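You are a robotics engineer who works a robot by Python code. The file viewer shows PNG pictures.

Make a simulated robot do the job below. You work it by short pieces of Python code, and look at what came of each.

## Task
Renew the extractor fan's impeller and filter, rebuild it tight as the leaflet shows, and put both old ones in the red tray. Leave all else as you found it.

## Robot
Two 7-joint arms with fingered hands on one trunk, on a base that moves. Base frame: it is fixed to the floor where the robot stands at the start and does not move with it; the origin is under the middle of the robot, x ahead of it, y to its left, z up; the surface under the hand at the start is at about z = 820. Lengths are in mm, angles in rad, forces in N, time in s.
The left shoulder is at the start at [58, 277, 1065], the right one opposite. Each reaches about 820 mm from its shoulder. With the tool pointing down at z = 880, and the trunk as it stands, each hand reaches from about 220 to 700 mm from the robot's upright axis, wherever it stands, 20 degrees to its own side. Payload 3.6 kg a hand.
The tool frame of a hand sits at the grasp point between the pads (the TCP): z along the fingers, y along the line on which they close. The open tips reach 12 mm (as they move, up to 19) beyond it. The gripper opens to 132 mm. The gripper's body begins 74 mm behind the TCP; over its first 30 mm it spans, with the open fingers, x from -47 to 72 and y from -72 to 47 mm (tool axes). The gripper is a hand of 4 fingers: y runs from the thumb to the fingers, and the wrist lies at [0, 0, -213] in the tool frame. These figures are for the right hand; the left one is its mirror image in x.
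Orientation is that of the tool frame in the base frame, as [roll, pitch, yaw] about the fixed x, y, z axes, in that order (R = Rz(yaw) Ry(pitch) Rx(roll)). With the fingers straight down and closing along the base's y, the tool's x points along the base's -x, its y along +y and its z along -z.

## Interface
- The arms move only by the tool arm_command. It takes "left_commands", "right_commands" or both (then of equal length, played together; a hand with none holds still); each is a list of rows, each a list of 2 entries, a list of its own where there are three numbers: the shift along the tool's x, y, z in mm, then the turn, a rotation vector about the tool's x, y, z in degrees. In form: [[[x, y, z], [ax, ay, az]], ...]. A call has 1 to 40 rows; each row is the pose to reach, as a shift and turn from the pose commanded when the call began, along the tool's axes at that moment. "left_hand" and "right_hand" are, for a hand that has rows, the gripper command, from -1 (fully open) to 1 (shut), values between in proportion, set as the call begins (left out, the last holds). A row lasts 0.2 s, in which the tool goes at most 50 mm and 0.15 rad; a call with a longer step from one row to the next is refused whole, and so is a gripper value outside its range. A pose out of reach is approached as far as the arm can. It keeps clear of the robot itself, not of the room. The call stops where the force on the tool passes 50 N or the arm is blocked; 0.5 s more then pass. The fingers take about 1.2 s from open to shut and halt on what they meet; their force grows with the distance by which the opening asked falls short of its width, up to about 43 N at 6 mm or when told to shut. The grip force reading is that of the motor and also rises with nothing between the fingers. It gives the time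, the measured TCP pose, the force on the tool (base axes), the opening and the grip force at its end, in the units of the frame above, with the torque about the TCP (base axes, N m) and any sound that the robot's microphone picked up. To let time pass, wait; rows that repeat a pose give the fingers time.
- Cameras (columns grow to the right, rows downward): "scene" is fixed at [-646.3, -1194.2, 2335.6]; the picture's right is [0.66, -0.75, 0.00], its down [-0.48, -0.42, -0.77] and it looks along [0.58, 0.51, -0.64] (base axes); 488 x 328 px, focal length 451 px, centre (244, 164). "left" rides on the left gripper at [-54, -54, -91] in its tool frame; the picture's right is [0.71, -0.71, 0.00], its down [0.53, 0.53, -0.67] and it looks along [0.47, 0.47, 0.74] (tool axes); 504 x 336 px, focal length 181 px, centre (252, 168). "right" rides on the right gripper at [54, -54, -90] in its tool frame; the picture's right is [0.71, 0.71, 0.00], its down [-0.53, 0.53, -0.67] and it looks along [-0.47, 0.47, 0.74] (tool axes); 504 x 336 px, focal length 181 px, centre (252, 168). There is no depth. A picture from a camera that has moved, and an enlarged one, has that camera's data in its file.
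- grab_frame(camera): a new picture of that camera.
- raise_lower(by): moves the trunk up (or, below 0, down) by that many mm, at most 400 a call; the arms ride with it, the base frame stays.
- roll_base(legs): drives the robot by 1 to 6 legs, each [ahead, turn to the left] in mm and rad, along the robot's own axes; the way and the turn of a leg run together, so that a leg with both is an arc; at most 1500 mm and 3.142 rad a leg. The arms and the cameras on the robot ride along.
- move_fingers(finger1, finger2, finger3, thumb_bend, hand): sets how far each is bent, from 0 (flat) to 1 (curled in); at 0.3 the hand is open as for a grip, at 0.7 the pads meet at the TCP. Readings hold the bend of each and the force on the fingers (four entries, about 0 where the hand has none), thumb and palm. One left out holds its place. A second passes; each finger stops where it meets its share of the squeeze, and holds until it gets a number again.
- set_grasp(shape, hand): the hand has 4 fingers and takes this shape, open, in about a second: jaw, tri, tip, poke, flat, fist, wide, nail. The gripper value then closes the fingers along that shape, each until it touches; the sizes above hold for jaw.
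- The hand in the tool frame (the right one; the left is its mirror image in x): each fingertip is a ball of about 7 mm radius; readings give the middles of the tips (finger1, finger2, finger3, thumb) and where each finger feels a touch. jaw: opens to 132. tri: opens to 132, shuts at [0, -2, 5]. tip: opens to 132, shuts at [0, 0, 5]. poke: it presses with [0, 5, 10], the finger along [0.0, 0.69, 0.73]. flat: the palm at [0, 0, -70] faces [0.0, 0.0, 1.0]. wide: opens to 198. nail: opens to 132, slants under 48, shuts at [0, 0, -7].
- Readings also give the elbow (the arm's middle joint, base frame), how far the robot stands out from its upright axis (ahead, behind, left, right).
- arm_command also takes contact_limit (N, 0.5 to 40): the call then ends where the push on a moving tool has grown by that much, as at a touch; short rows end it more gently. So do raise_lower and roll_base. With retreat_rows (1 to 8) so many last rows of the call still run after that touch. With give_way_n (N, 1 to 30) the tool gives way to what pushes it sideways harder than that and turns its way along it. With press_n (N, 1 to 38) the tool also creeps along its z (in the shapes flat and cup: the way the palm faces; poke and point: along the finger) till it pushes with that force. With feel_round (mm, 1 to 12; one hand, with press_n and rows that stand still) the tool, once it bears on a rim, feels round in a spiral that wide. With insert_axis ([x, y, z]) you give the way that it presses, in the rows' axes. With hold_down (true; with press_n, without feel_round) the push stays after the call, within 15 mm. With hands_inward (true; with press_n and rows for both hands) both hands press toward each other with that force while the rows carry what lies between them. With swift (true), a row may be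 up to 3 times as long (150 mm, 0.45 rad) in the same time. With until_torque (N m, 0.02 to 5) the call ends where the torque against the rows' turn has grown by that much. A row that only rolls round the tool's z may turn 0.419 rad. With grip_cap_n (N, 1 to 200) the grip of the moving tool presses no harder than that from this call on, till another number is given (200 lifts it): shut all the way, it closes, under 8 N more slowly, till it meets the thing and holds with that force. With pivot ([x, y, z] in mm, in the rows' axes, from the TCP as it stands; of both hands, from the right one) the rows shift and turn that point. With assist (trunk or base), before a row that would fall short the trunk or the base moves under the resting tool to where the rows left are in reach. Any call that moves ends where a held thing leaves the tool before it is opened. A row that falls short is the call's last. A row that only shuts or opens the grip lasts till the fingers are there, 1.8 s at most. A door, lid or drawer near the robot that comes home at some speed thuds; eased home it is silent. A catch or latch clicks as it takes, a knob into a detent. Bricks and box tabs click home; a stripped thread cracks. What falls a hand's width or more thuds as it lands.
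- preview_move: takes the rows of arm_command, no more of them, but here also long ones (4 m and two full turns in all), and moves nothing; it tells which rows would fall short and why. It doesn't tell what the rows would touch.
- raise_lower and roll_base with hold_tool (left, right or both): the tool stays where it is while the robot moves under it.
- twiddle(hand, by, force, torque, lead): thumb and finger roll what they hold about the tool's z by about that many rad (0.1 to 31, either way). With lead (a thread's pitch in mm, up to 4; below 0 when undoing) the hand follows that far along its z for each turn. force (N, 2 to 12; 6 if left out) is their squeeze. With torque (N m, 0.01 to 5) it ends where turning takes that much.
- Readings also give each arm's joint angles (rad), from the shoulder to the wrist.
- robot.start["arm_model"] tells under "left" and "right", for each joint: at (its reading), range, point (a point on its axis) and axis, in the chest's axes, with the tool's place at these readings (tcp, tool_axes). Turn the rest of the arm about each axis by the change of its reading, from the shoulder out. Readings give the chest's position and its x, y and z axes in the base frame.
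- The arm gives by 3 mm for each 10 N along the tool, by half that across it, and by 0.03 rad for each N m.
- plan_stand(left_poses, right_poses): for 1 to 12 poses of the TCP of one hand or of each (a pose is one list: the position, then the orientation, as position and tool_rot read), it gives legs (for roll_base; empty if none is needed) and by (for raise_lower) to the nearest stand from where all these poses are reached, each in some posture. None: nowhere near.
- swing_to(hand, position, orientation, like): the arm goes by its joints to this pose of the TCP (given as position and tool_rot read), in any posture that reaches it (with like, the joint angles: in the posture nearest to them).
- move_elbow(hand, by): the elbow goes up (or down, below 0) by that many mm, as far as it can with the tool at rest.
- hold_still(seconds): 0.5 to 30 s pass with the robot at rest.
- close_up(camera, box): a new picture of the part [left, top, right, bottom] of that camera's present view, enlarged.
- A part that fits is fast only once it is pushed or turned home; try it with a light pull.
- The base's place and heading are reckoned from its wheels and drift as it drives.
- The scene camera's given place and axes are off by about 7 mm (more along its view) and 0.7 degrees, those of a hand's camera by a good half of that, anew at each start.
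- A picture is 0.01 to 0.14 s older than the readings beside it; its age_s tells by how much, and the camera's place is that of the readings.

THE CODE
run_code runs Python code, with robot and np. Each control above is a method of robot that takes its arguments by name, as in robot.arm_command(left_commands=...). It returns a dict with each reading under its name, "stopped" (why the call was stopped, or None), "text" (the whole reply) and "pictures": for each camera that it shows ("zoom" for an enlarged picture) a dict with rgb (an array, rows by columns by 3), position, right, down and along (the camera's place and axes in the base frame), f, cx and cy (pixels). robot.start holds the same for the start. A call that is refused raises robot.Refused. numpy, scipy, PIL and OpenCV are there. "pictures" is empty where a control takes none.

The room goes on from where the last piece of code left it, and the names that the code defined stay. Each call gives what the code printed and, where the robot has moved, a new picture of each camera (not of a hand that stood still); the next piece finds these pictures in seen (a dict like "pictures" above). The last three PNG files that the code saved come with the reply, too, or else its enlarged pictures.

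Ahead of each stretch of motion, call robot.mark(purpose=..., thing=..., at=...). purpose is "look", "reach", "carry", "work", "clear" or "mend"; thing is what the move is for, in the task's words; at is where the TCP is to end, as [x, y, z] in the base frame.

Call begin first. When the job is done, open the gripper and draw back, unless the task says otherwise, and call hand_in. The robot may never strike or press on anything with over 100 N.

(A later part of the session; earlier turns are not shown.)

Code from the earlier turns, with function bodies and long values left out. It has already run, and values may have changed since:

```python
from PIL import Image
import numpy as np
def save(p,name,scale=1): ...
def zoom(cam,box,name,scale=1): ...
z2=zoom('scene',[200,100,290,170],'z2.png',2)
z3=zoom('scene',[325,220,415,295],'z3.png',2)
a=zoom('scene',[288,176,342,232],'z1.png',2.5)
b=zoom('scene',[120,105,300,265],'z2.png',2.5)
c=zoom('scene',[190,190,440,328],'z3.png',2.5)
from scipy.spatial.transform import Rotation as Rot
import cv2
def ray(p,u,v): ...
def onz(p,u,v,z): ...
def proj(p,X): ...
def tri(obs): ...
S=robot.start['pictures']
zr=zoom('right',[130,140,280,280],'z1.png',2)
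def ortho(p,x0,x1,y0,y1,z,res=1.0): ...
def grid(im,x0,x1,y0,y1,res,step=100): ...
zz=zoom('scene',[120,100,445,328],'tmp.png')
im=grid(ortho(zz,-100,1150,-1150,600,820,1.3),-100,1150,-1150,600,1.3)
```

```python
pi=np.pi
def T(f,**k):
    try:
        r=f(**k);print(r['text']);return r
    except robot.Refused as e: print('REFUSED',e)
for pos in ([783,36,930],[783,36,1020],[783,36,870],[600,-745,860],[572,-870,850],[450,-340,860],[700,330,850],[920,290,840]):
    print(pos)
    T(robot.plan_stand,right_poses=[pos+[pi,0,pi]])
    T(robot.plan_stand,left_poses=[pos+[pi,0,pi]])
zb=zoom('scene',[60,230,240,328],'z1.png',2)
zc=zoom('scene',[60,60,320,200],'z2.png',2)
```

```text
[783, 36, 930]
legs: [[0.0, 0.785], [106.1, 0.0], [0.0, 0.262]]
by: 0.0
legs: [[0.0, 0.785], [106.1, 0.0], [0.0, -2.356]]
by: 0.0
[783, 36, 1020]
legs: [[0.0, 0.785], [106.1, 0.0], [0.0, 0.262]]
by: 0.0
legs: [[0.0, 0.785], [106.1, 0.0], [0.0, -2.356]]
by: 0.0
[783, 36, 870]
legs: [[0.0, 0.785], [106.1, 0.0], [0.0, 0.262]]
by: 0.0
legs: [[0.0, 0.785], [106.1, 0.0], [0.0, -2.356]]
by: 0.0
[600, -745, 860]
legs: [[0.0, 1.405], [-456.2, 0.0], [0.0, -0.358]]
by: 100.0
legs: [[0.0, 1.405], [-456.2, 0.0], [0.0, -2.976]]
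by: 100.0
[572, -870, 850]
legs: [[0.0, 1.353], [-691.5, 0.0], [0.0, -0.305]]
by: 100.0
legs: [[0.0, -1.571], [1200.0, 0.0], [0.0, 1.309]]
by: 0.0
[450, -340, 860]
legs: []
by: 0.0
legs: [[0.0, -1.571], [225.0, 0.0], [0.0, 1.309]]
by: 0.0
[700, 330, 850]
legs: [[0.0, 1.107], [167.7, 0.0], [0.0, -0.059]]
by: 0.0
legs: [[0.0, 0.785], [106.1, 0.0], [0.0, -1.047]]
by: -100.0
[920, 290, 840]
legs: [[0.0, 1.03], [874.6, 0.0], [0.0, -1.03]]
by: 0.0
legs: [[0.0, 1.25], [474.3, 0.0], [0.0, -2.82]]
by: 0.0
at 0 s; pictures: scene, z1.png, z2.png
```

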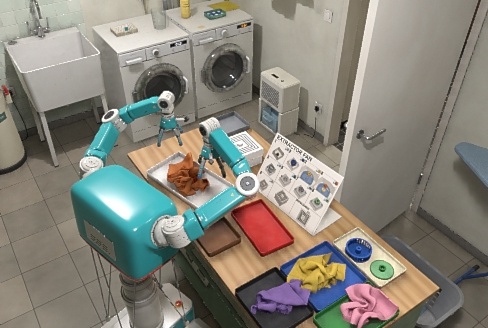

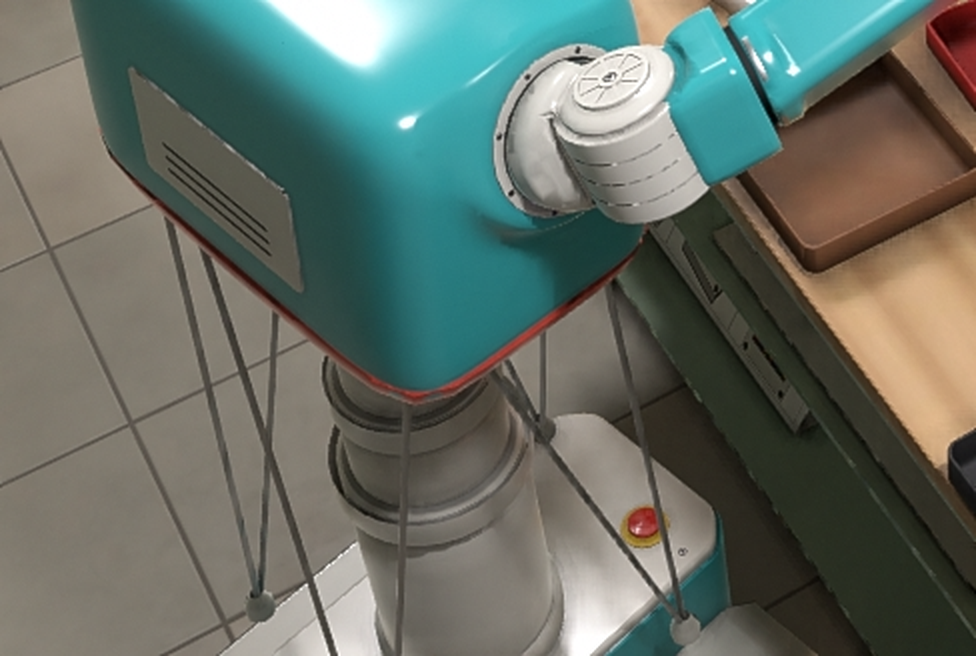

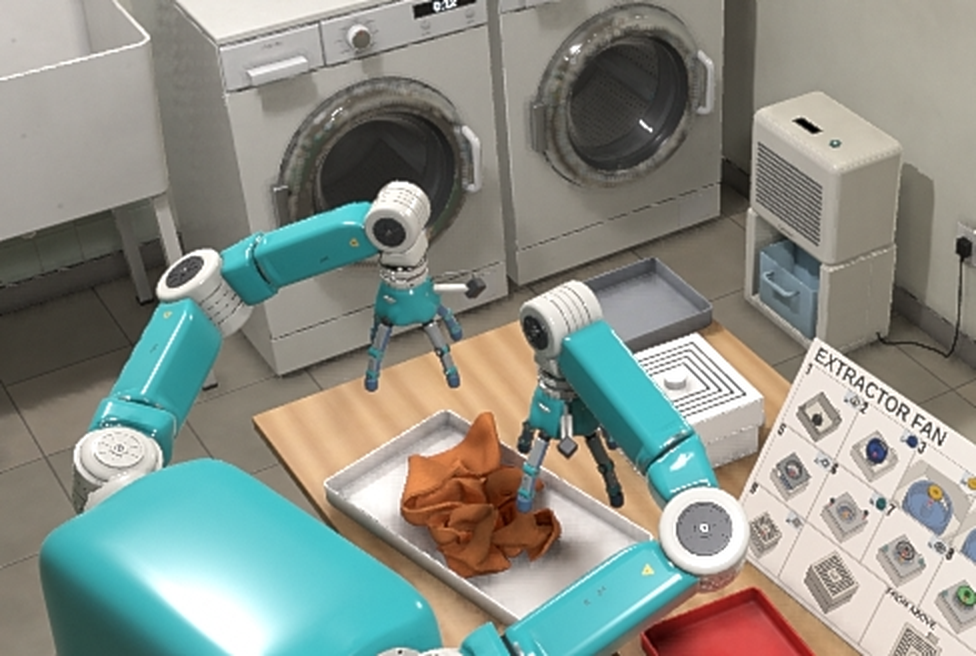

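```python
for n,(u,v) in dict(cab1=(622,280),cab2=(690,390),cab3=(865,630)).items():
    print(n,onz(zb,u/2,v/2,0), onz(zb,u/2,v/2,0)[:2]@np.array([.964,-.265]))
for n,(u,v) in dict(b1=(562,415),b2=(600,417),b3=(716,512),b4=(716,545),estop=(643,523),ball=(685,630),ball2=(541,428),ball3=(260,605)).items():
    print(n,[onz(zb,u/2,v/2,z) for z in (200,250,300,350)])
for n,(u,v) in dict(r1=(415,398),r2=(108,158),r3=(632,255)).items():
    print(n,[onz(zb,u/2,v/2,z) for z in (800,850,900,950)])
for n,(u,v) in dict(wm1=(278,378),wm2=(510,290),wm3=(720,215),deh1=(750,305),deh2=(820,355),deh3=(893,320),sinkleg=(210,385),sinkleg2=(138,300)).items():
    print(n,onz(zc,u/2,v/2,0))
st=robot.start
def Rm(rpy): return Rot.from_euler('xyz',rpy).as_matrix()
def prev(hand,pos,R=None):
    p0=np.array(st[hand+'_position']);R0=Rm(st[hand+'_tool_rot'])
    if R is None:R=R0
    d=R0.T@(np.array(pos)-p0);rv=np.degrees(Rot.from_matrix(R0.T@R).as_rotvec())
    try:
        r=robot.preview_move(**{hand+'_commands':[[d.tolist(),rv.tolist()]]});print(hand,pos,r['text'])
    except robot.Refused as e: print(e)
prev('right',[783,36,930]);prev('left',[783,36,930]);prev('left',[650,36,930]);prev('left',[680,277,900]);prev('left',[720,277,900]);prev('right',[600,-745,860])
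```

```text
cab1 [449.3 361.2   0. ] 337.4573414731359
cab2 [394.7 185.2   0. ] 331.370697089943
cab3 [ 308.2 -173.3    0. ] 343.01233735193125
b1 [array([196.8, 144.2, 200. ]), array([177.1, 112.9, 250. ]), array([157.3,  81.5, 300. ]), array([137.6,  50.2, 350. ])]
b2 [array([221.1, 112.7, 200. ]), array([200.8,  82.1, 250. ]), array([180.5,  51.5, 300. ]), array([160.2,  20.9, 350. ])]
b3 [array([222.1, -59.3, 200. ]), array([201.8, -85.8, 250. ]), array([ 181.5, -112.4,  300. ]), array([ 161.1, -139. ,  350. ])]
b4 [array([196.3, -86.3, 200. ]), array([ 176.5, -112.3,  250. ]), array([ 156.8, -138.2,  300. ]), array([ 137.1, -164.1,  350. ])]
estop [array([165.5, -13.7, 200. ]), array([146.5, -41.3, 250. ]), array([127.5, -68.9, 300. ]), array([108.5, -96.6, 350. ])]
ball [array([ 112.7, -130.8,  200. ]), array([  94.9, -155.7,  250. ]), array([  77.2, -180.6,  300. ]), array([  59.4, -205.5,  350. ])]
ball2 [array([172. , 148.4, 200. ]), array([152.9, 116.9, 250. ]), array([133.7,  85.5, 300. ]), array([114.5,  54.1, 350. ])]
ball3 [array([-140.,  198.,  200.]), array([-151.8,  165.4,  250. ]), array([-163.7,  132.8,  300. ]), array([-175.5,  100.2,  350. ])]
r1 [array([-102.7, -137.4,  800. ]), array([-120.4, -171.8,  850. ]), array([-138.1, -206.2,  900. ]), array([-155.8, -240.6,  950. ])]
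r2 [array([-120.3,  240.9,  800. ]), array([-137.5,  194.1,  850. ]), array([-154.6,  147.4,  900. ]), array([-171.7,  100.7,  950. ])]
r3 [array([  96. , -159.1,  800. ]), array([  71.8, -192.8,  850. ]), array([  47.6, -226.5,  900. ]), array([  23.4, -260.2,  950. ])]
wm1 [1052.  1546.8    0. ]
wm2 [1649.8 1404.7    0. ]
wm3 [2251.5 1242.7    0. ]
deh1 [1987.1  922.     0. ]
deh2 [1937.7  669.6    0. ]
deh3 [2163.9  625.     0. ]
sinkleg [ 933.6 1642.     0. ]
sinkleg2 [1025.  2052.9    0. ]
right [783, 36, 930] right hand would fall short: row 1 (row 1: the arm is stretched; short by 217.0 mm and 0.0 rad; no clear posture reaches the last pose from here; it does with the base 300.0 mm ahead and 0.0 to the left; with assist the robot looks for a place from which the rows are in reach)
right fingertips at the last pose, as now bent (base frame): [[711.0, 37.0, 927.0], [783.0, 109.0, 927.0], [855.0, 37.0, 927.0], [783.0, -36.0, 927.0]]
left [783, 36, 930] left hand would fall short: row 1 (row 1: the arm is stretched; short by 186.0 mm and 0.0 rad; no clear posture reaches the last pose from here; it does with the base 300.0 mm ahead and 0.0 to the left; with assist the robot looks for a place from which the rows are in reach)
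left fingertips at the last pose, as now bent (base frame): [[855.0, 37.0, 926.0], [782.0, 110.0, 926.0], [709.0, 37.0, 926.0], [782.0, -36.0, 926.0]]
left [650, 36, 930] left hand would fall short: row 1 (row 1: the arm is stretched; short by 49.0 mm and 0.0 rad; no clear posture reaches the last pose from here; it does with the base 100.0 mm ahead and 0.0 to the left; it does with the tool turned by [0.0, -0.524, 0.0] rad about the base axes; with assist the robot looks for a place from which the rows are in reach)
left fingertips at the last pose, as now bent (base frame): [[722.0, 37.0, 926.0], [649.0, 110.0, 926.0], [576.0, 37.0, 926.0], [649.0, -36.0, 926.0]]
left [680, 277, 900] left hand would fall short: row 1 (row 1: the arm is stretched; short by 25.0 mm and 0.0 rad; no clear posture reaches the last pose from here; it does with the base 100.0 mm ahead and 0.0 to the left; it does with the tool turned by [0.367, -0.367, 0.0] rad about the base axes; with assist the robot looks for a place from which the rows are in reach)
left fingertips at the last pose, as now bent (base frame): [[752.0, 278.0, 896.0], [679.0, 351.0, 896.0], [606.0, 278.0, 896.0], [679.0, 205.0, 896.0]]
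left [720, 277, 900] left hand would fall short: row 1 (row 1: the arm is stretched; short by 72.0 mm and 0.0 rad; no clear posture reaches the last pose from here; it does with the base 200.0 mm ahead and 0.0 to the left; it does with the tool turned by [0.0, -0.524, 0.0] rad about the base axes; with assist the robot looks for a place from which the rows are in reach)
left fingertips at the last pose, as now bent (base frame): [[792.0, 278.0, 896.0], [719.0, 351.0, 896.0], [646.0, 278.0, 896.0], [719.0, 205.0, 896.0]]
right [600, -745, 860] right hand would fall short: row 1 (row 1: the arm is stretched; short by 149.0 mm and 0.0 rad; no clear posture reaches the last pose from here; it does with the base 300.0 mm ahead and 0.0 to the left; with assist the robot looks for a place from which the rows are in reach)
right fingertips at the last pose, as now bent (base frame): [[529.0, -745.0, 856.0], [601.0, -673.0, 856.0], [673.0, -745.0, 856.0], [601.0, -818.0, 856.0]]
at 0 s; pictures: scene
```

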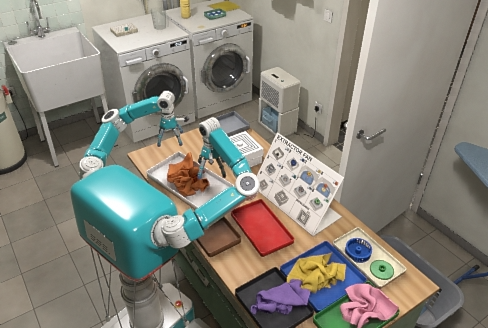

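```python
zt=zoom('scene',[150,110,235,190],'tmp.png')
im=np.asarray(zt['rgb']).astype(np.uint8)
im=cv2.resize(im,None,fx=2.5,fy=2.5,interpolation=cv2.INTER_CUBIC)
tips={}
for h in ('left','right'):
    R0=Rm(st[h+'_tool_rot']);P=np.array(st[h+'_fingertips'])@R0.T+np.array(st[h+'_position'])
    tips[h]=P
    for i,q in enumerate(proj(zt,P)):
        cv2.circle(im,(int(q[0]*2.5),int(q[1]*2.5)),3,(255,0,0),-1);cv2.putText(im,h[0]+str(i),(int(q[0]*2.5)+5,int(q[1]*2.5)),0,0.6,(255,0,0),2)
        print(h,i,P[i],q*2.5)
Image.fromarray(im).save('z1.png')
zb2=zoom('scene',[95,270,215,328],'z2.png',2)
im=cv2.resize(np.asarray(S['right']['rgb']).astype(np.uint8),None,fx=2,fy=2)
for i,q in enumerate(proj(S['right'],tips['right'])):
    cv2.circle(im,(int(q[0]*2),int(q[1]*2)),3,(255,0,0),-1);cv2.putText(im,str(i),(int(q[0]*2)+5,int(q[1]*2)),0,0.6,(255,0,0),2)
Image.fromarray(im).save('z3.png')
```

```text
left 0 [ 554.5  235.7 1019.3] [556.1 208.3]
left 1 [ 480.4  309.2 1018.6] [341.6 218.3]
left 2 [ 407.8  237.2 1019.2] [326.3 343.7]
left 3 [ 480.8  162.9 1018.5] [548.4 337.1]
right 0 [ 328.3 -122.9 1072.9] [742.2 673.9]
right 1 [ 399.8  -50.9 1072.6] [741.4 519.5]
right 2 [ 472.8 -122.9 1072.1] [979.  509.5]
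right 3 [ 399.8 -196.1 1072.4] [989.1 666. ]
at 0 s; pictures: z1.png, z2.png, z3.png
```

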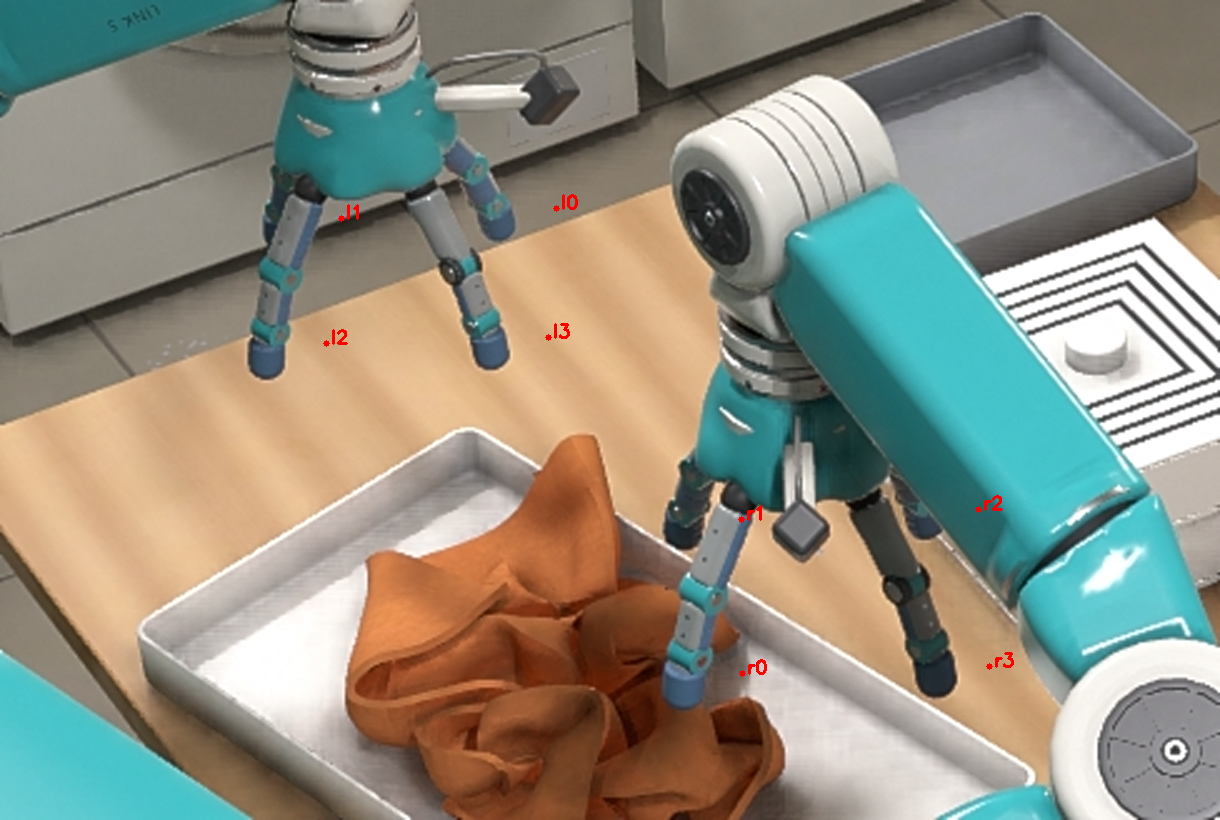

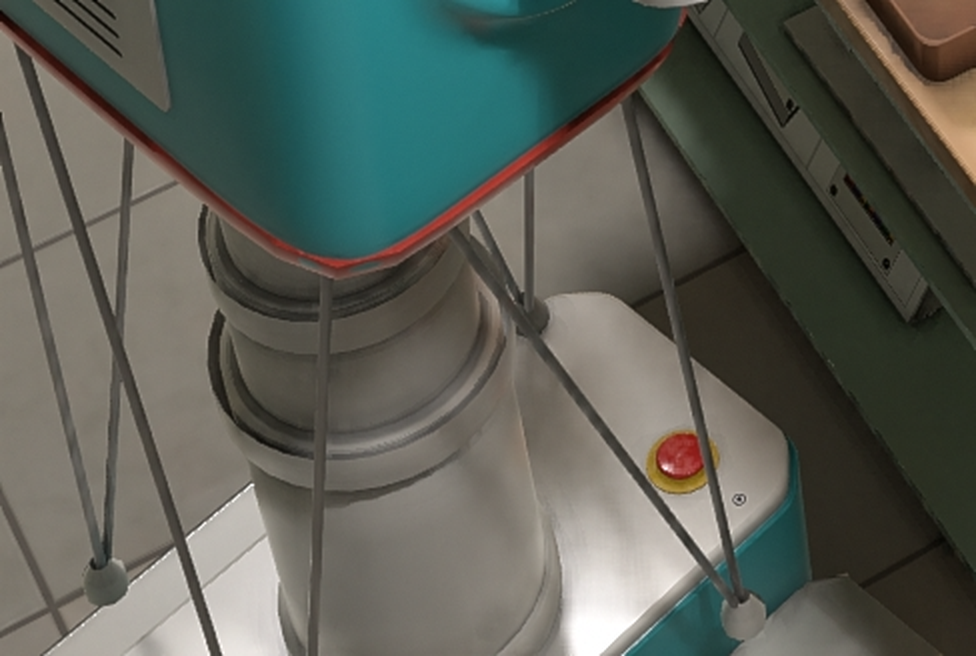

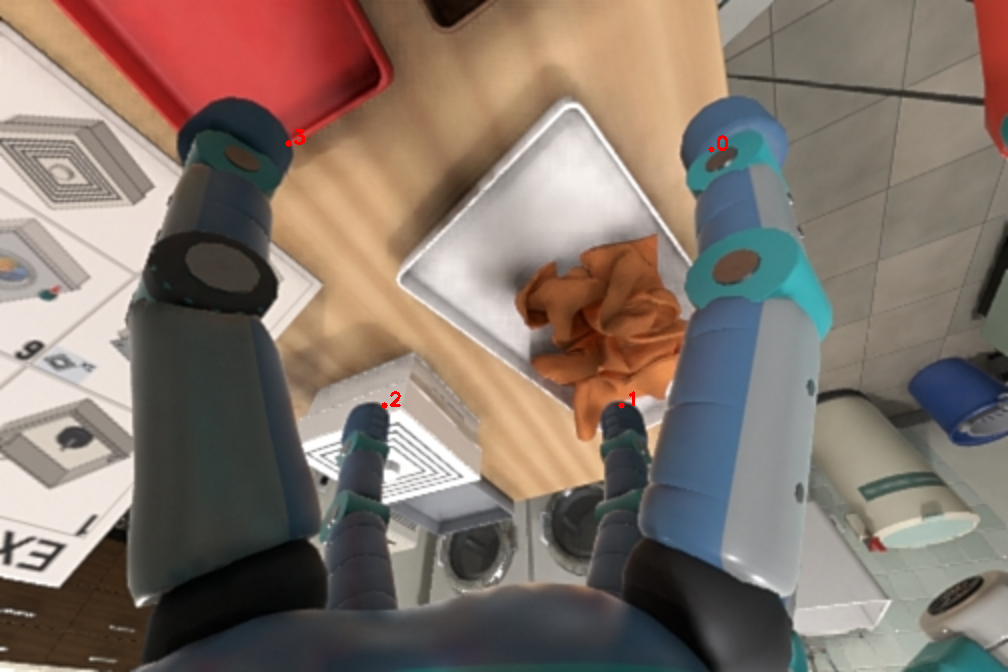

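```python
from scipy.optimize import least_squares
obs=[('left',0,498,224),('left',2,266,362),('left',3,491,352),('right',0,684,692),('right',3,936,680),('right',1,684,534),('right',2,922,522),('left',1,277,234)]
def adj(p,x):
    q=dict(p);Rr=Rot.from_rotvec(x[:3]).as_matrix()
    for k in ('right','down','along'): q[k]=Rr@np.array(p[k])
    q['position']=np.array(p['position'])+x[3:6];return q
def res(x):
    q=adj(zt,x)
    r=[(proj(q,tips[h][i])*2.5-np.array([u,v]))/3 for h,i,u,v in obs]
    return np.concatenate(r+[x[:3]/0.012,x[3:]/7])
SC=least_squares(res,np.zeros(6),x_scale=[.01]*3+[5]*3).x;print(SC[:3]*1000,SC[3:],res(SC))
def sc(p): return adj(p,SC)
bb,cc_,z2c,zbc=sc(b),sc(c),sc(z2),sc(zb)
print('c2',tri([(z2c,660/2,455/2),(zr,245/2,388/2)]))
print('b2',tri([(z2c,645/2,590/2),(zr,287/2,264/2)]))
print('white3',tri([(bb,730/2.5,415/2.5),(S['right'],398/2,278/2)]))
print('red2',tri([(bb,872/2.5,484/2.5),(S['right'],298/2,135/2)]))
print('red1',tri([(bb,718/2.5,548/2.5),(S['right'],392/2,78/2)]))
A=onz(bb,188/2.5,252/2.5,820);B=onz(cc_,320/2.5,815/2.5,820)
tv=(A-B)[:2];tv/=np.linalg.norm(tv);nv=np.array([tv[1],-tv[0]]);print(tv*1000,np.degrees(np.arctan2(tv[1],tv[0])))
def nt(X): return np.array([X[:2]@nv,X[:2]@tv,X[2]])
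def xy(n,t,z=0): return np.array([*(n*nv+t*tv),z])
print('edge',nt(A),nt(B),'farR',nt(onz(cc_,1217/2.5,625/2.5,820)),'far',nt(onz(bb,900/2.5,185/2.5,820)))
for n,(u,v) in dict(cab1=(622,280),cab3=(865,630)).items(): print(n,nt(onz(zbc,u/2,v/2,0)))
for n,(u,v) in dict(white1=(287,345),white2=(445,240),white3=(730,415),red1=(718,545),red2=(872,484),red3=(1043,688),red4=(880,760),brown1=(610,760),brown2=(770,680),brown3=(680,575),gray1=(725,35),gray2=(815,100)).items():
    print(n,onz(bb,u/2.5,v/2.5,845),nt(onz(bb,u/2.5,v/2.5,845)))
for n,(u,v) in dict(leafR=(1140,668),leafL=(852,425)).items(): print(n,nt(onz(bb,u/2.5,v/2.5,820)))
print('leaftop',[nt(onz(bb,955/2.5,142/2.5,z)) for z in (1000,1040,1080,1120)])
for n,(u,v,z) in dict(imp=(822,432,850),fil=(937,525,840)).items(): print(n,onz(cc_,u/2.5,v/2.5,z),nt(onz(cc_,u/2.5,v/2.5,z)))
for z in (900,910,920): print(z,[nt(onz(z2c,u/2,v/2,z)) for u,v in [(495,294),(660,455),(440,420)]],[nt(onz(zr,u/2,v/2,z)) for u,v in [(485,307),(672,478),(245,388)]])
zb2c=sc(zb2)
for n,(u,v) in dict(b1=(555,297),b2=(605,294),b3=(785,435),fender=(845,577),fender2=(960,655),ball=(742,615),ball2=(528,315),ball3=(105,580)).items():
    print(n,[onz(zb2c,u/2,v/2,z) for z in (200,250,300)])
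im=grid(ortho(sc(zz),-100,1150,-1150,600,820,1.3),-100,1150,-1150,600,1.3)
Image.fromarray(im).save('z1.png')
```

```text
[ -0.3  -2.5 -13.7] [ 3.7  2.3 -1.2] [-0.6 -0.2 -0.  -0.3 -0.6  0.3  0.7 -0.7 -0.8  0.   0.   0.3  0.2  0.4  1.2  0.3 -0.  -0.2 -1.1  0.5  0.3 -0.2]
c2 (array([837. , -66.3, 902.6]), [2.4566013798456976, 2.456601379845648])
b2 (array([807.8, -81.7, 836.3]), [5.600867271518187, 5.600867271517959])
white3 (array([ 555.7, -110.8,  862.2]), [3.937744468227376, 3.937744468227116])
red2 (array([ 552.4, -254.5,  834. ]), [29.29760374280216, 29.297603742802398])
red1 (array([ 428.4, -207.5,  843.8]), [1.988103512385942, 1.9881035123861588])
[278.6 960.4] 73.82405548273563
edge [242.7 613.7 820. ] [ 242.7 -605.5  820. ] farR [ 945.7 -866.7  820. ] far [939.2 298.  820. ]
cab1 [364.7 468.6   0. ]
cab3 [370.4 -84.6   0. ]
white1 [356.9 301.2 845. ] [258.9 388.7 845. ]
white2 [573.8 306.  845. ] [465.9 453.7 845. ]
white3 [564.6 -99.1 845. ] [569.9  62.1 845. ]
red1 [ 428.4 -205.2  845. ] [468.6 -77.7 845. ]
red2 [ 579.2 -261.1  845. ] [629.  -89.4 845. ]
red3 [ 481.1 -524.2  845. ] [ 608.1 -369.5  845. ]
red4 [ 332.1 -467.8  845. ] [ 449.3 -356.7  845. ]
brown1 [ 189.1 -300.4  845. ] [ 265.3 -235.8  845. ]
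brown2 [ 338.6 -343.9  845. ] [ 421. -236.  845.]
brown3 [ 379.  -204.2  845. ] [420.8 -90.5 845. ]
gray1 [1055.7  342.6  845. ] [918.4 623.1 845. ]
gray2 [1021.7  176.7  845. ] [932.1 454.3 845. ]
leafR [ 707.1 -381.7  820. ]
leafL [675.1   8.7 820. ]
leaftop [array([ 880.5,  133.1, 1000. ]), array([ 845.5,   89.5, 1040. ]), array([ 810.6,   45.8, 1080. ]), array([ 775.7,    2.1, 1120. ])]
imp [ 610.8 -761.   850. ] [ 798.7 -560.7  850. ]
fil [ 593.6 -880.6  840. ] [ 815.4 -680.4  840. ]
900 [array([830.9, 346.8, 900. ]), array([822.7, 168.7, 900. ]), array([738. , 262.6, 900. ])] [array([663. , 181.8, 900. ]), array([674.2, 382.1, 900. ]), array([829.9, 175.3, 900. ])]
910 [array([823.1, 335.1, 910. ]), array([814.9, 158.3, 910. ]), array([730.9, 251.5, 910. ])] [array([652.5, 172.3, 910. ]), array([663.3, 365.1, 910. ]), array([813.2, 166. , 910. ])]
920 [array([815.3, 323.5, 920. ]), array([807.2, 147.9, 920. ]), array([723.7, 240.5, 920. ])] [array([642. , 162.8, 920. ]), array([652.4, 348.2, 920. ]), array([796.5, 156.8, 920. ])]
b1 [array([221.5, 134.8, 200. ]), array([201.3, 103.7, 250. ]), array([181.1,  72.7, 300. ])]
b2 [array([245.6, 110.4, 200. ]), array([224.8,  79.9, 250. ]), array([204. ,  49.4, 300. ])]
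b3 [array([247.8, -64.2, 200. ]), array([227. , -90.7, 250. ]), array([ 206.1, -117.1,  300. ])]
fender [array([ 199.1, -169. ,  200. ]), array([ 179.4, -193. ,  250. ]), array([ 159.7, -216.9,  300. ])]
fender2 [array([ 207.4, -263.3,  200. ]), array([ 187.5, -285. ,  250. ]), array([ 167.6, -306.8,  300. ])]
ball [array([ 137.1, -138. ,  200. ]), array([ 118.9, -162.7,  250. ]), array([ 100.6, -187.4,  300. ])]
ball2 [array([199.6, 137.9, 200. ]), array([179.9, 106.7, 250. ]), array([160.2,  75.6, 300. ])]
ball3 [array([-112.3,  192.3,  200. ]), array([-124.7,  159.9,  250. ]), array([-137.1,  127.5,  300. ])]
at 0 s; pictures: z1.png
```

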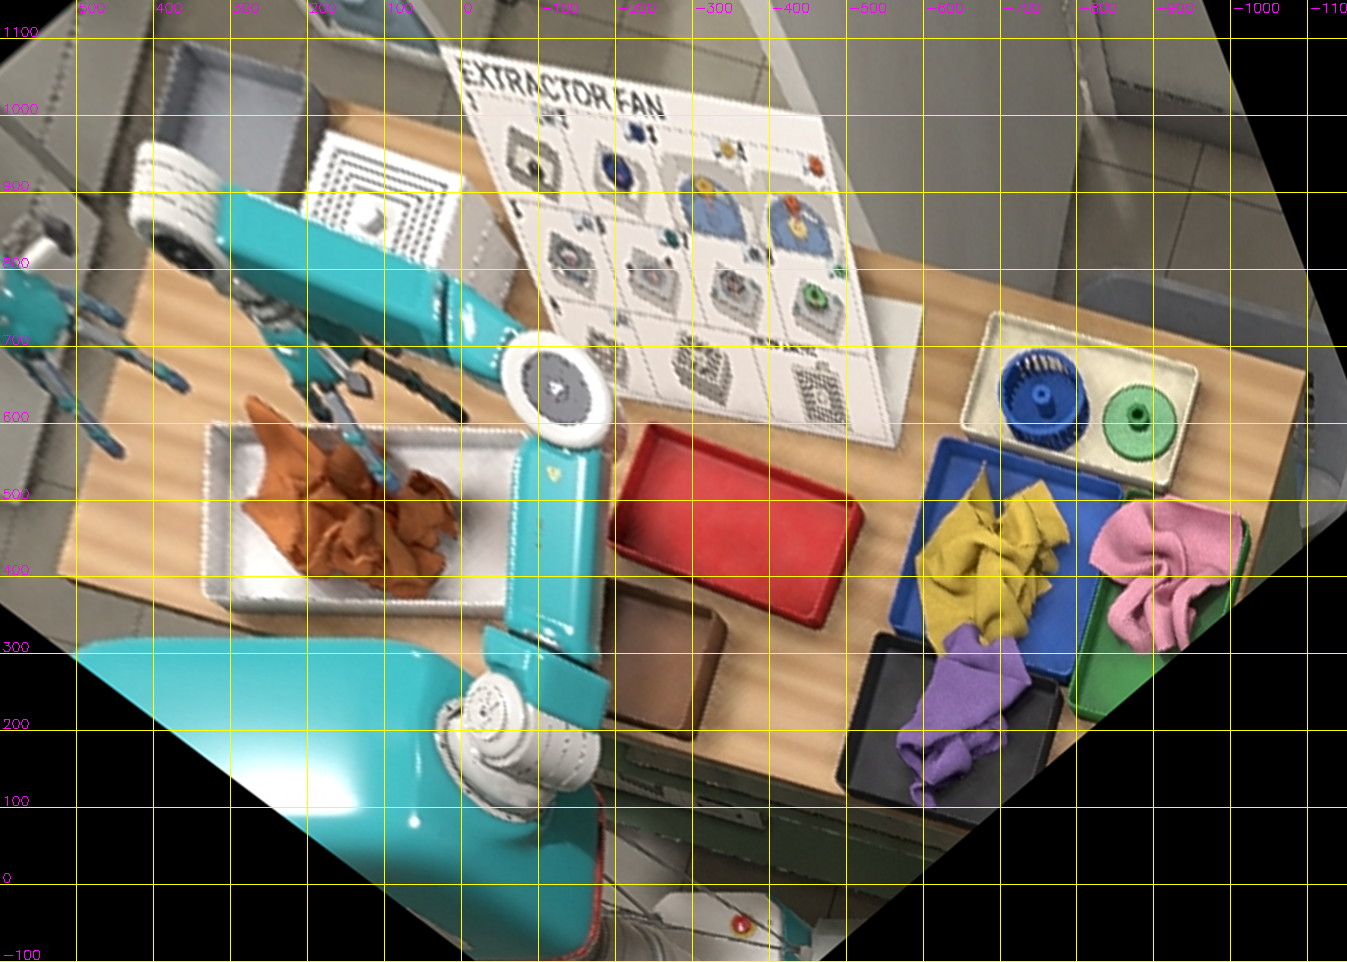

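```python
AM=robot.start['arm_model']
def fk(hand,q,pts=False):
    m=AM[hand];R=np.eye(3);p=np.zeros(3);P=[]
    for i in range(7):
        a=np.array(m['axis'][i]);a=a/np.linalg.norm(a);c0=np.array(m['point'][i])
        P.append(R@c0+p)
        Ri=Rot.from_rotvec(a*(q[i]-m['at'][i])).as_matrix()
        p=R@(c0-Ri@c0)+p;R=R@Ri
    tcp=R@np.array(m['tcp'])+p;Rt=R@np.array(m['tool_axes']).T
    return (tcp,Rt,P) if pts else (tcp,Rt)
def Rz(a): return Rot.from_euler('z',a).as_matrix()
CH0=np.array(st['chest axes']).T;CP0=np.array([18,-0.8,1049.5])
def chest(base,up):
    return Rz(base[2])@CH0, np.array([base[0],base[1],up])+Rz(base[2])@CP0
def down(yaw): return Rm([pi,0,yaw])
def ik(hand,pos,R,ch,q0,w=0.02):
    Rc,pc=ch;rg=np.array(AM[hand]['range']);q0=np.clip(q0,rg[:,0]+1e-3,rg[:,1]-1e-3)
    def f(q):
        t,Rt=fk(hand,q)
        return np.concatenate([(Rc@t+pc-pos)/10,Rot.from_matrix(Rc@Rt@R.T).as_rotvec()*20,w*(q-q0)])
    s=least_squares(f,q0,bounds=(rg[:,0],rg[:,1]))
    t,Rt,P=fk(hand,s.x,True)
    return s.x,np.linalg.norm(s.fun[:3])*10,np.linalg.norm(s.fun[3:6])/20,Rc@P[3]+pc
HD=np.arctan2(tv[1],tv[0])
targets=dict(fan=(735,258,915),fanhi=(735,258,1020),fanlo=(735,258,860),c1=(800,325,895),c2=(800,190,895),c3=(670,325,895),left=(620,490,850),gray=(780,500,835),red=(545,-160,850),brown=(340,-150,840))
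np.set_printoptions(precision=2)
for th,n0,t0,up in [(90,40,130,100),(90,40,180,100),(75,40,230,100),(60,50,300,100)]:
    base=[*xy(n0,t0)[:2],HD-np.radians(90-th)];ch=chest(base,up);print('stand',th,n0,t0,up)
    q=np.array(AM['right']['at'])
    qf=None
    for k,v in targets.items():
        qq,e,er,el=ik('right',xy(*v),down(pi+HD-np.radians(45)),ch,q if qf is None else qf)
        if qf is None:qf=qq
        print('  ',k,qq,round(e,1),round(er,2),nt(el).round())
print(z3['f'],np.linalg.norm(onz(sc(z3),277/2,240/2,855)-onz(sc(z3),509/2,250/2,855)),np.linalg.norm(onz(sc(z3),487/2,420/2,828)-onz(sc(z3),700/2,445/2,828)))
```

```text
stand 90 40 130 100
   fan [ 1.55  2.46 -2.08  1.77  1.81 -1.12 -1.29] 0.0 0.0 [ 583.   43. 1248.]
   fanhi [ 1.5   2.54 -1.73  1.76  1.88 -1.43 -1.31] 0.0 0.0 [ 567.   25. 1263.]
   fanlo [ 1.61  2.37 -2.3   1.73  1.81 -0.93 -1.29] 0.0 0.0 [ 597.   65. 1239.]
   c1 [ 1.6   2.1  -2.26  1.35  2.08 -1.03 -1.48] 0.0 0.0 [ 618.  145. 1243.]
   c2 [ 1.68  2.47 -2.27  1.46  1.89 -1.11 -1.63] 0.0 0.0 [ 585.   37. 1227.]
   c3 [ 1.56  2.32 -2.08  1.96  1.71 -1.04 -0.95] 0.0 0.0 [ 601.   82. 1249.]
   left [ 1.51  1.75 -2.05  1.7   1.82 -0.91 -0.68] 0.0 0.0 [ 616.  257. 1235.]
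   gray [ 1.16  1.53 -1.89  0.88  2.31 -1.04 -1.42] 0.0 0.0 [ 610.  305. 1176.]
   red [-0.38  1.59 -2.38  1.89  1.63  1.25 -1.21] 0.0 0.0 [ 631.  101. 1155.]
   brown [-0.74  1.21 -2.07  2.22  1.87  1.45 -1.92] 0.0 0.0 [ 586.   -4. 1096.]
stand 90 40 180 100
   fan [ 1.49  2.57 -2.08  1.8   1.83 -1.09 -1.4 ] 0.0 0.0 [ 562.   64. 1256.]
   fanhi [ 0.55  2.57 -1.57  1.74  2.58 -0.97 -1.83] 6.8 0.03 [ 525.  152. 1379.]
   fanlo [ 1.57  2.49 -2.3   1.76  1.8  -0.93 -1.39] 0.0 0.0 [ 579.   81. 1240.]
   c1 [ 1.62  2.24 -2.26  1.42  2.01 -1.05 -1.52] 0.0 0.0 [ 610.  153. 1241.]
   c2 [ 1.64  2.57 -2.27  1.44  1.9  -1.11 -1.74] 0.0 0.0 [ 569.   62. 1227.]
   c3 [ 1.49  2.45 -2.07  2.03  1.7  -1.01 -1.04] 0.0 0.0 [ 581.   94. 1257.]
   left [ 1.5   1.89 -2.06  1.86  1.73 -0.88 -0.65] 0.0 0.0 [ 621.  262. 1242.]
   gray [ 1.2   1.68 -1.99  1.1   2.3  -0.93 -1.41] 0.0 0.0 [ 620.  316. 1203.]
   red [-0.59  1.46 -2.25  1.71  1.64  1.31 -1.16] 0.0 0.0 [ 620.  109. 1138.]
   brown [-0.85  1.15 -2.01  2.03  1.82  1.42 -1.82] 0.0 0.0 [ 570.   19. 1102.]
stand 75 40 230 100
   fan [ 1.39  2.26 -1.91  1.82  1.87 -1.04 -1.35] 0.0 0.0 [ 577.   59. 1266.]
   fanhi [ 1.42  2.37 -1.62  1.8   1.92 -1.39 -1.37] 0.0 0.0 [ 556.   35. 1275.]
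   fanlo [ 1.34  2.14 -2.06  1.78  1.88 -0.84 -1.35] 0.0 0.0 [ 594.   86. 1258.]
   c1 [ 1.36  1.94 -1.94  1.43  2.04 -1.03 -1.47] 0.0 0.0 [ 619.  145. 1244.]
   c2 [ 1.44  2.21 -2.14  1.49  2.05 -0.99 -1.73] 0.0 0.0 [ 584.   65. 1255.]
   c3 [ 1.39  2.14 -1.88  2.03  1.72 -1.   -0.98] 0.0 0.0 [ 596.   90. 1260.]
   left [ 1.45  1.6  -1.86  1.81  1.7  -0.97 -0.62] 0.0 0.0 [ 630.  248. 1222.]
   gray [ 1.27  1.42 -1.8   1.04  2.08 -1.05 -1.32] 0.0 0.0 [ 628.  291. 1178.]
   red [-0.08  1.76 -2.52  1.78  1.46  1.08 -1.17] 0.0 0.0 [ 615.   87. 1196.]
   brown [-0.61  1.42 -2.17  2.11  1.79  1.33 -1.88] 0.0 0.0 [ 575.    2. 1127.]
stand 60 50 300 100
   fan [ 1.19  2.01 -1.6   1.8   1.86 -1.07 -1.34] 0.0 0.0 [ 575.   55. 1258.]
   fanhi [ 1.3   2.11 -1.41  1.78  1.92 -1.4  -1.37] 0.0 0.0 [ 555.   35. 1273.]
   fanlo [ 1.11  1.92 -1.67  1.77  1.83 -0.92 -1.33] 0.0 0.0 [ 591.   73. 1242.]
   c1 [ 1.21  1.71 -1.58  1.4   1.9  -1.15 -1.43] 0.0 0.0 [ 618.  129. 1217.]
   c2 [ 1.12  1.97 -1.7   1.48  2.05 -1.01 -1.72] 0.0 0.0 [ 582.   61. 1249.]
   c3 [ 1.22  1.9  -1.57  2.01  1.7  -1.06 -0.97] 0.0 0.0 [ 594.   81. 1244.]
   left [ 1.33  1.37 -1.59  1.79  1.6  -1.12 -0.63] 0.0 0.0 [ 632.  229. 1187.]
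   gray [ 1.29  1.18 -1.59  0.99  1.86 -1.18 -1.29] 0.0 0.0 [ 626.  278. 1151.]
   red [ 0.35  2.09 -2.46  1.74  0.94  0.65 -0.93] 0.0 0.0 [ 548.   30. 1281.]
   brown [-0.36  1.69 -2.27  2.1   1.68  1.12 -1.88] 0.0 0.0 [ 556.   -7. 1181.]
1970.6 110.47258621935401 97.27455473466304
at 0 s; pictures: none, as the robot has not moved
```

```python
def endpose(legs,b=(-0.9,1.6,0.0)):
    x,y,h=b
    for d,a in legs:
        if abs(a)<1e-6: x+=d*np.cos(h);y+=d*np.sin(h)
        else: x+=d/a*(np.sin(h+a)-np.sin(h));y-=d/a*(np.cos(h+a)-np.cos(h))
        h+=a
    return x,y,h
def ps(rp=None,lp=None):
    k={}
    if rp:k['right_poses']=[xy(*p).tolist()+[pi,0,pi] for p in rp]
    if lp:k['left_poses']=[xy(*p).tolist()+[pi,0,pi] for p in lp]
    r=robot.plan_stand(**k)
    if r.get('legs') is None: print(rp,lp,r['text']);return
    x,y,h=endpose(r['legs'])
    print(rp,lp,'->',nt(np.array([x,y,0]))[:2].round(),'theta',round(np.degrees(h-HD)+90),'by',r['by'])
for n in (800,850,900,930): ps([(n,100,950)]);
for n in (850,900,930): ps([(n,-200,950)]);
for n in (560,600,640,680): ps([(n,0,950)],[(n,0,950)])
ps([(735,258,915),(800,325,895),(800,190,895),(620,490,850),(545,-160,850)])
ps(list(targets.values()))
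ps([(735,258,915),(800,325,895),(800,190,895)],[(650,340,915)])
zoom('scene',[170,235,260,328],'z1.png',2);zoom('scene',[380,270,460,328],'z2.png',2);pass
```

```text
[(800, 100, 950)] None -> [50. 94.] theta 76 by 0.0
[(850, 100, 950)] None -> [50. 94.] theta 76 by 100.0
[(900, 100, 950)] None -> [50. 94.] theta 76 by 100.0
[(930, 100, 950)] None -> [841. 869.] theta 1 by 100.0
[(850, -200, 950)] None -> [  61. -215.] theta 76 by 100.0
[(900, -200, 950)] None -> [  61. -215.] theta 76 by 100.0
[(930, -200, 950)] None legs: None
by: None
[(560, 0, 950)] [(560, 0, 950)] -> [71. 22.] theta 1 by 0.0
[(600, 0, 950)] [(600, 0, 950)] -> [71. 22.] theta 1 by 0.0
[(640, 0, 950)] [(640, 0, 950)] legs: None
by: None
[(680, 0, 950)] [(680, 0, 950)] legs: None
by: None
[(735, 258, 915), (800, 325, 895), (800, 190, 895), (620, 490, 850), (545, -160, 850)] None -> [ 29. 166.] theta 76 by 0.0
[(735, 258, 915), (735, 258, 1020), (735, 258, 860), (800, 325, 895), (800, 190, 895), (670, 325, 895), (620, 490, 850), (780, 500, 835), (545, -160, 850), (340, -150, 840)] None -> [  8. 238.] theta 76 by 0.0
[(735, 258, 915), (800, 325, 895), (800, 190, 895)] [(650, 340, 915)] legs: None
by: None
at 0 s; pictures: scene, z1.png, z2.png
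```

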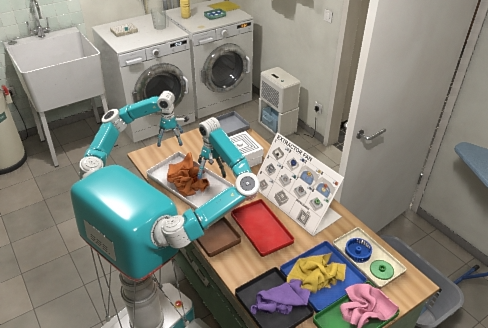

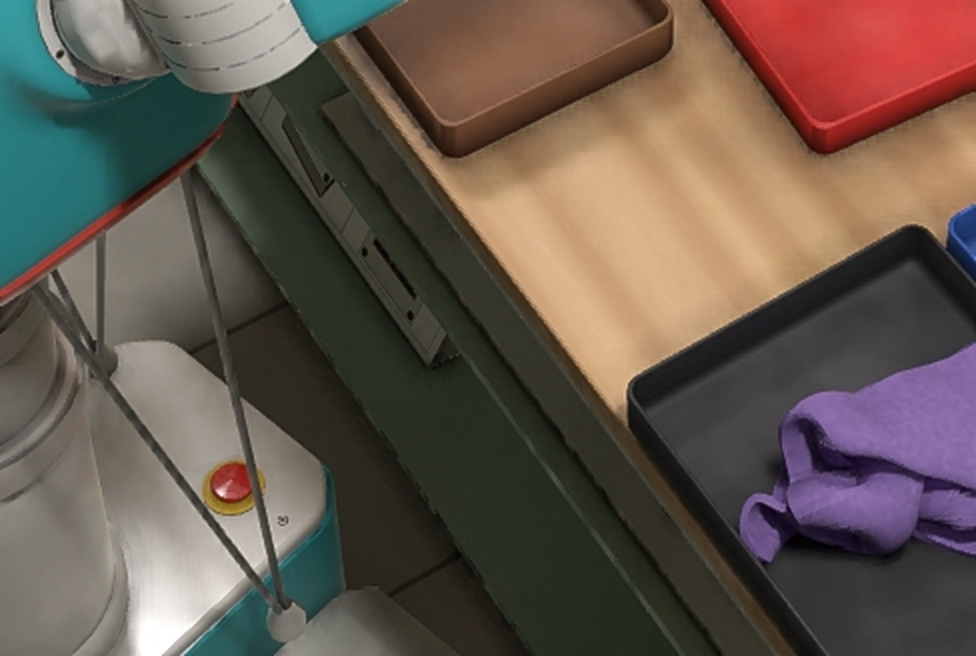

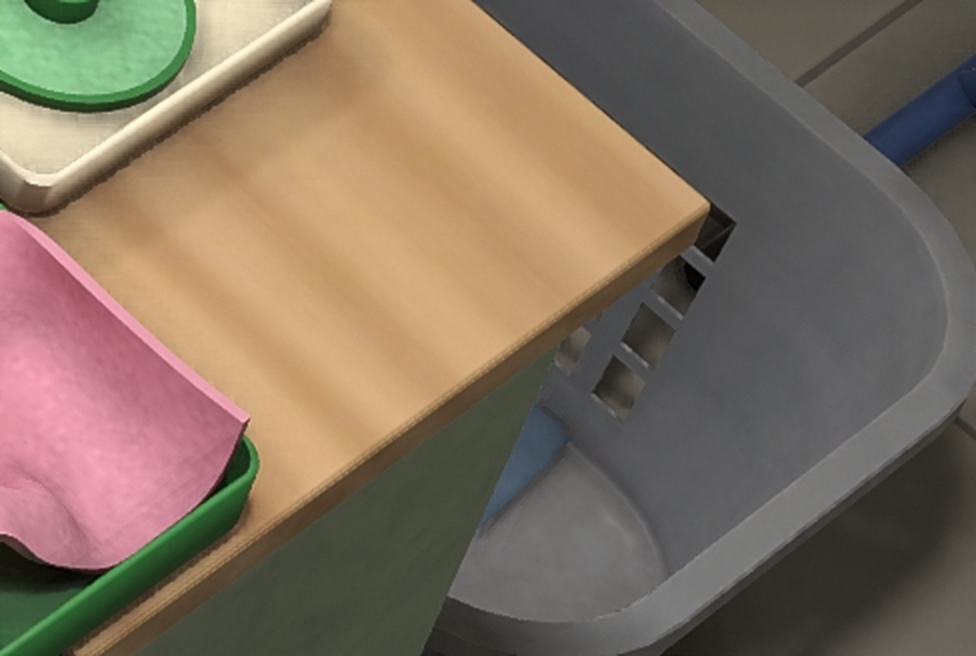

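```python
np.set_printoptions(precision=1)
last=dict(st)
def upd(r,show=True):
    global last
    for k,v in r.items():
        if k!='pictures': last[k]=v
    if show:
        print('t',r.get('t'),'stopped',r.get('stopped'))
        skip=('left_','t:','chest','trunk','stands','right_position','right_tool_rot')
        for l in r['text'].split('\n'):
            if not l.startswith(skip): print('  ',l)
        p,R=pose();print('   pos',p,'nt',nt(p),'tilt',(R[:2,2]*1000).round(1),'yaw',round(np.degrees(yawof(R)),1),'elbow nt',nt(np.array(last['right_elbow'])))
    return r
def pose(h='right'): return np.array(last[h+'_position'],float),Rm(last[h+'_tool_rot'])
def yawof(R): return np.arctan2(R[1,0],R[0,0])
robot.mark(purpose='reach',thing='fan cover',at=xy(735,258,925).round().tolist())
upd(robot.raise_lower(by=100))
r=upd(robot.roll_base(legs=[[0,float(HD+np.radians(7))],[283,float(-np.radians(27))]]))
print(r['text'])
```

```text
t 1.8 stopped None
   right_contact_force: [-0.4, 0.0, 0.4]
   right_torque: [-0.04, 0.02, -0.04]
   right_grip_width: 131.7
   right_grip_force: 0.1
   right_shape: jaw
   right_bend: [0.3, 0.3, 0.3, 0.3]
   right_finger forces: [0.1, 0.1, 0.0, 0.0, 0.1, 0.0]
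   right_fingertips: [[72.0, -0.1, 5.0], [0.6, 72.0, 5.1], [-72.5, 0.1, 5.4], [0.4, -73.2, 5.3]]
   right_joint angles: [1.724, 0.763, -0.864, 1.686, 1.897, -2.011, -0.161]
   right_elbow: [334.0, -373.2, 1258.6]
   robot x, y, heading: [-0.9, 1.6, -0.0]
   pos [ 402.  -122.6 1175.4] nt [ 420.2   -5.8 1175.4] tilt [-4.   0.4] yaw 179.9 elbow nt [ 424.7 -265.4 1258.6]
t 9.5 stopped stopped in leg 2: the robot was blocked (base on something outside, ahead, 0.04 m up); the commanded pose is now the measured one
   right_contact_force: [0.1, -0.4, 0.4]
   right_torque: [0.0, 0.0, 0.0]
   right_grip_width: 131.7
   right_grip_force: 0.0
   right_shape: jaw
   right_bend: [0.3, 0.3, 0.3, 0.3]
   right_finger forces: [0.1, 0.0, 0.1, 0.0, 0.1, 0.1]
   right_fingertips: [[72.0, -0.1, 5.0], [0.6, 72.0, 5.1], [-72.5, 0.1, 5.4], [0.4, -73.2, 5.3]]
   right_joint angles: [1.726, 0.764, -0.86, 1.688, 1.901, -2.012, -0.157]
   right_elbow: [615.2, 291.1, 1261.9]
   robot x, y, heading: [122.5, 227.3, 0.972]
   stops so far: 1
   stopped in leg 2: the robot was blocked (base on something outside, ahead, 0.04 m up); the commanded pose is now the measured one
   pos [ 451.   491.1 1177.4] nt [ 296.3  597.3 1177.4] tilt [-2.2 -2.1] yaw -124.3 elbow nt [ 509.7  451.  1261.9]
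t: 9.5
left_position: [201.2, 759.3, 1121.6]
left_tool_rot: [3.141, -0.004, -2.17]
left_contact_force: [-0.6, -1.1, -0.6]
left_torque: [-0.01, 0.02, 0.01]
left_grip_width: 131.8
left_grip_force: 0.1
left_shape: jaw
left_bend: [0.3, 0.3, 0.3, 0.3]
left_finger forces: [0.0, 0.1, 0.0, 0.0, 0.0, 0.1]
left_fingertips: [[-73.5, -0.6, 4.4], [0.6, 72.9, 5.2], [73.2, 0.9, 4.7], [0.2, -73.4, 5.3]]
left_joint angles: [1.529, 0.953, -0.876, 1.567, -1.435, 1.981, -0.586]
left_elbow: [-62.3, 732.7, 1216.9]
right_position: [451.0, 491.1, 1177.4]
right_tool_rot: [3.141, -0.003, -2.169]
right_contact_force: [0.1, -0.4, 0.4]
right_torque: [0.0, 0.0, 0.0]
right_grip_width: 131.7
right_grip_force: 0.0
right_shape: jaw
right_bend: [0.3, 0.3, 0.3, 0.3]
right_finger forces: [0.1, 0.0, 0.1, 0.0, 0.1, 0.1]
right_fingertips: [[72.0, -0.1, 5.0], [0.6, 72.0, 5.1], [-72.5, 0.1, 5.4], [0.4, -73.2, 5.3]]
right_joint angles: [1.726, 0.764, -0.86, 1.688, 1.901, -2.012, -0.157]
right_elbow: [615.2, 291.1, 1261.9]
trunk travel left (down, up): [-427.0, 249.0]
robot x, y, heading: [122.5, 227.3, 0.972]
stands out: [562.0, 260.0, 513.0, 442.0]
chest position: [128.7, 235.1, 1149.9]
chest axes: [[0.5633, 0.8257, -0.0303], [-0.8261, 0.5636, 0.0], [0.0171, 0.025, 0.9995]]
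stops so far: 1
stopped in leg 2: the robot was blocked (base on something outside, ahead, 0.04 m up); the commanded pose is now the measured one
at 9 s; pictures: scene, right, left
```

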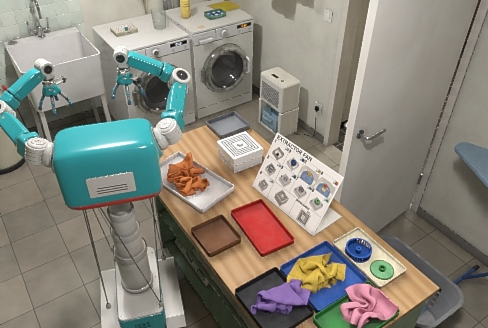

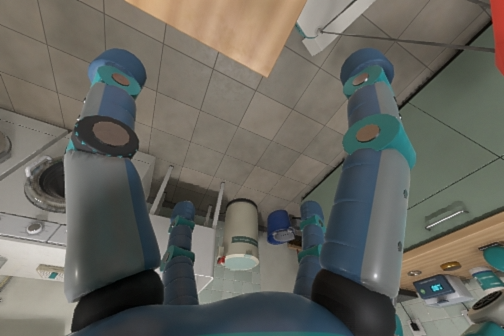

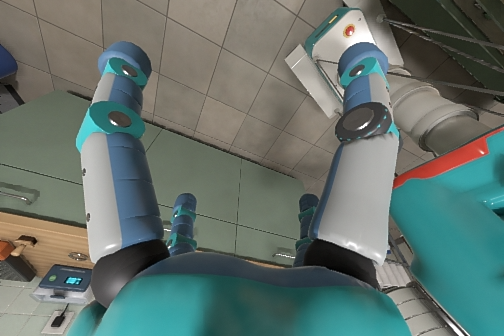

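```python
print(nt(np.array([122.5,227.3,0])),np.degrees(0.972-HD)+90)
zb3=zoom('scene',[85,215,215,328],'z1.png',2.2)
zf=zoom('scene',[200,105,280,180],'z2.png',2.5)
zl=zoom('left',[270,0,504,160],'z3.png',2)
```

```text
[ 54.3 252.4   0. ] 71.86744220398039
at 9 s; pictures: z1.png, z2.png, z3.png
```

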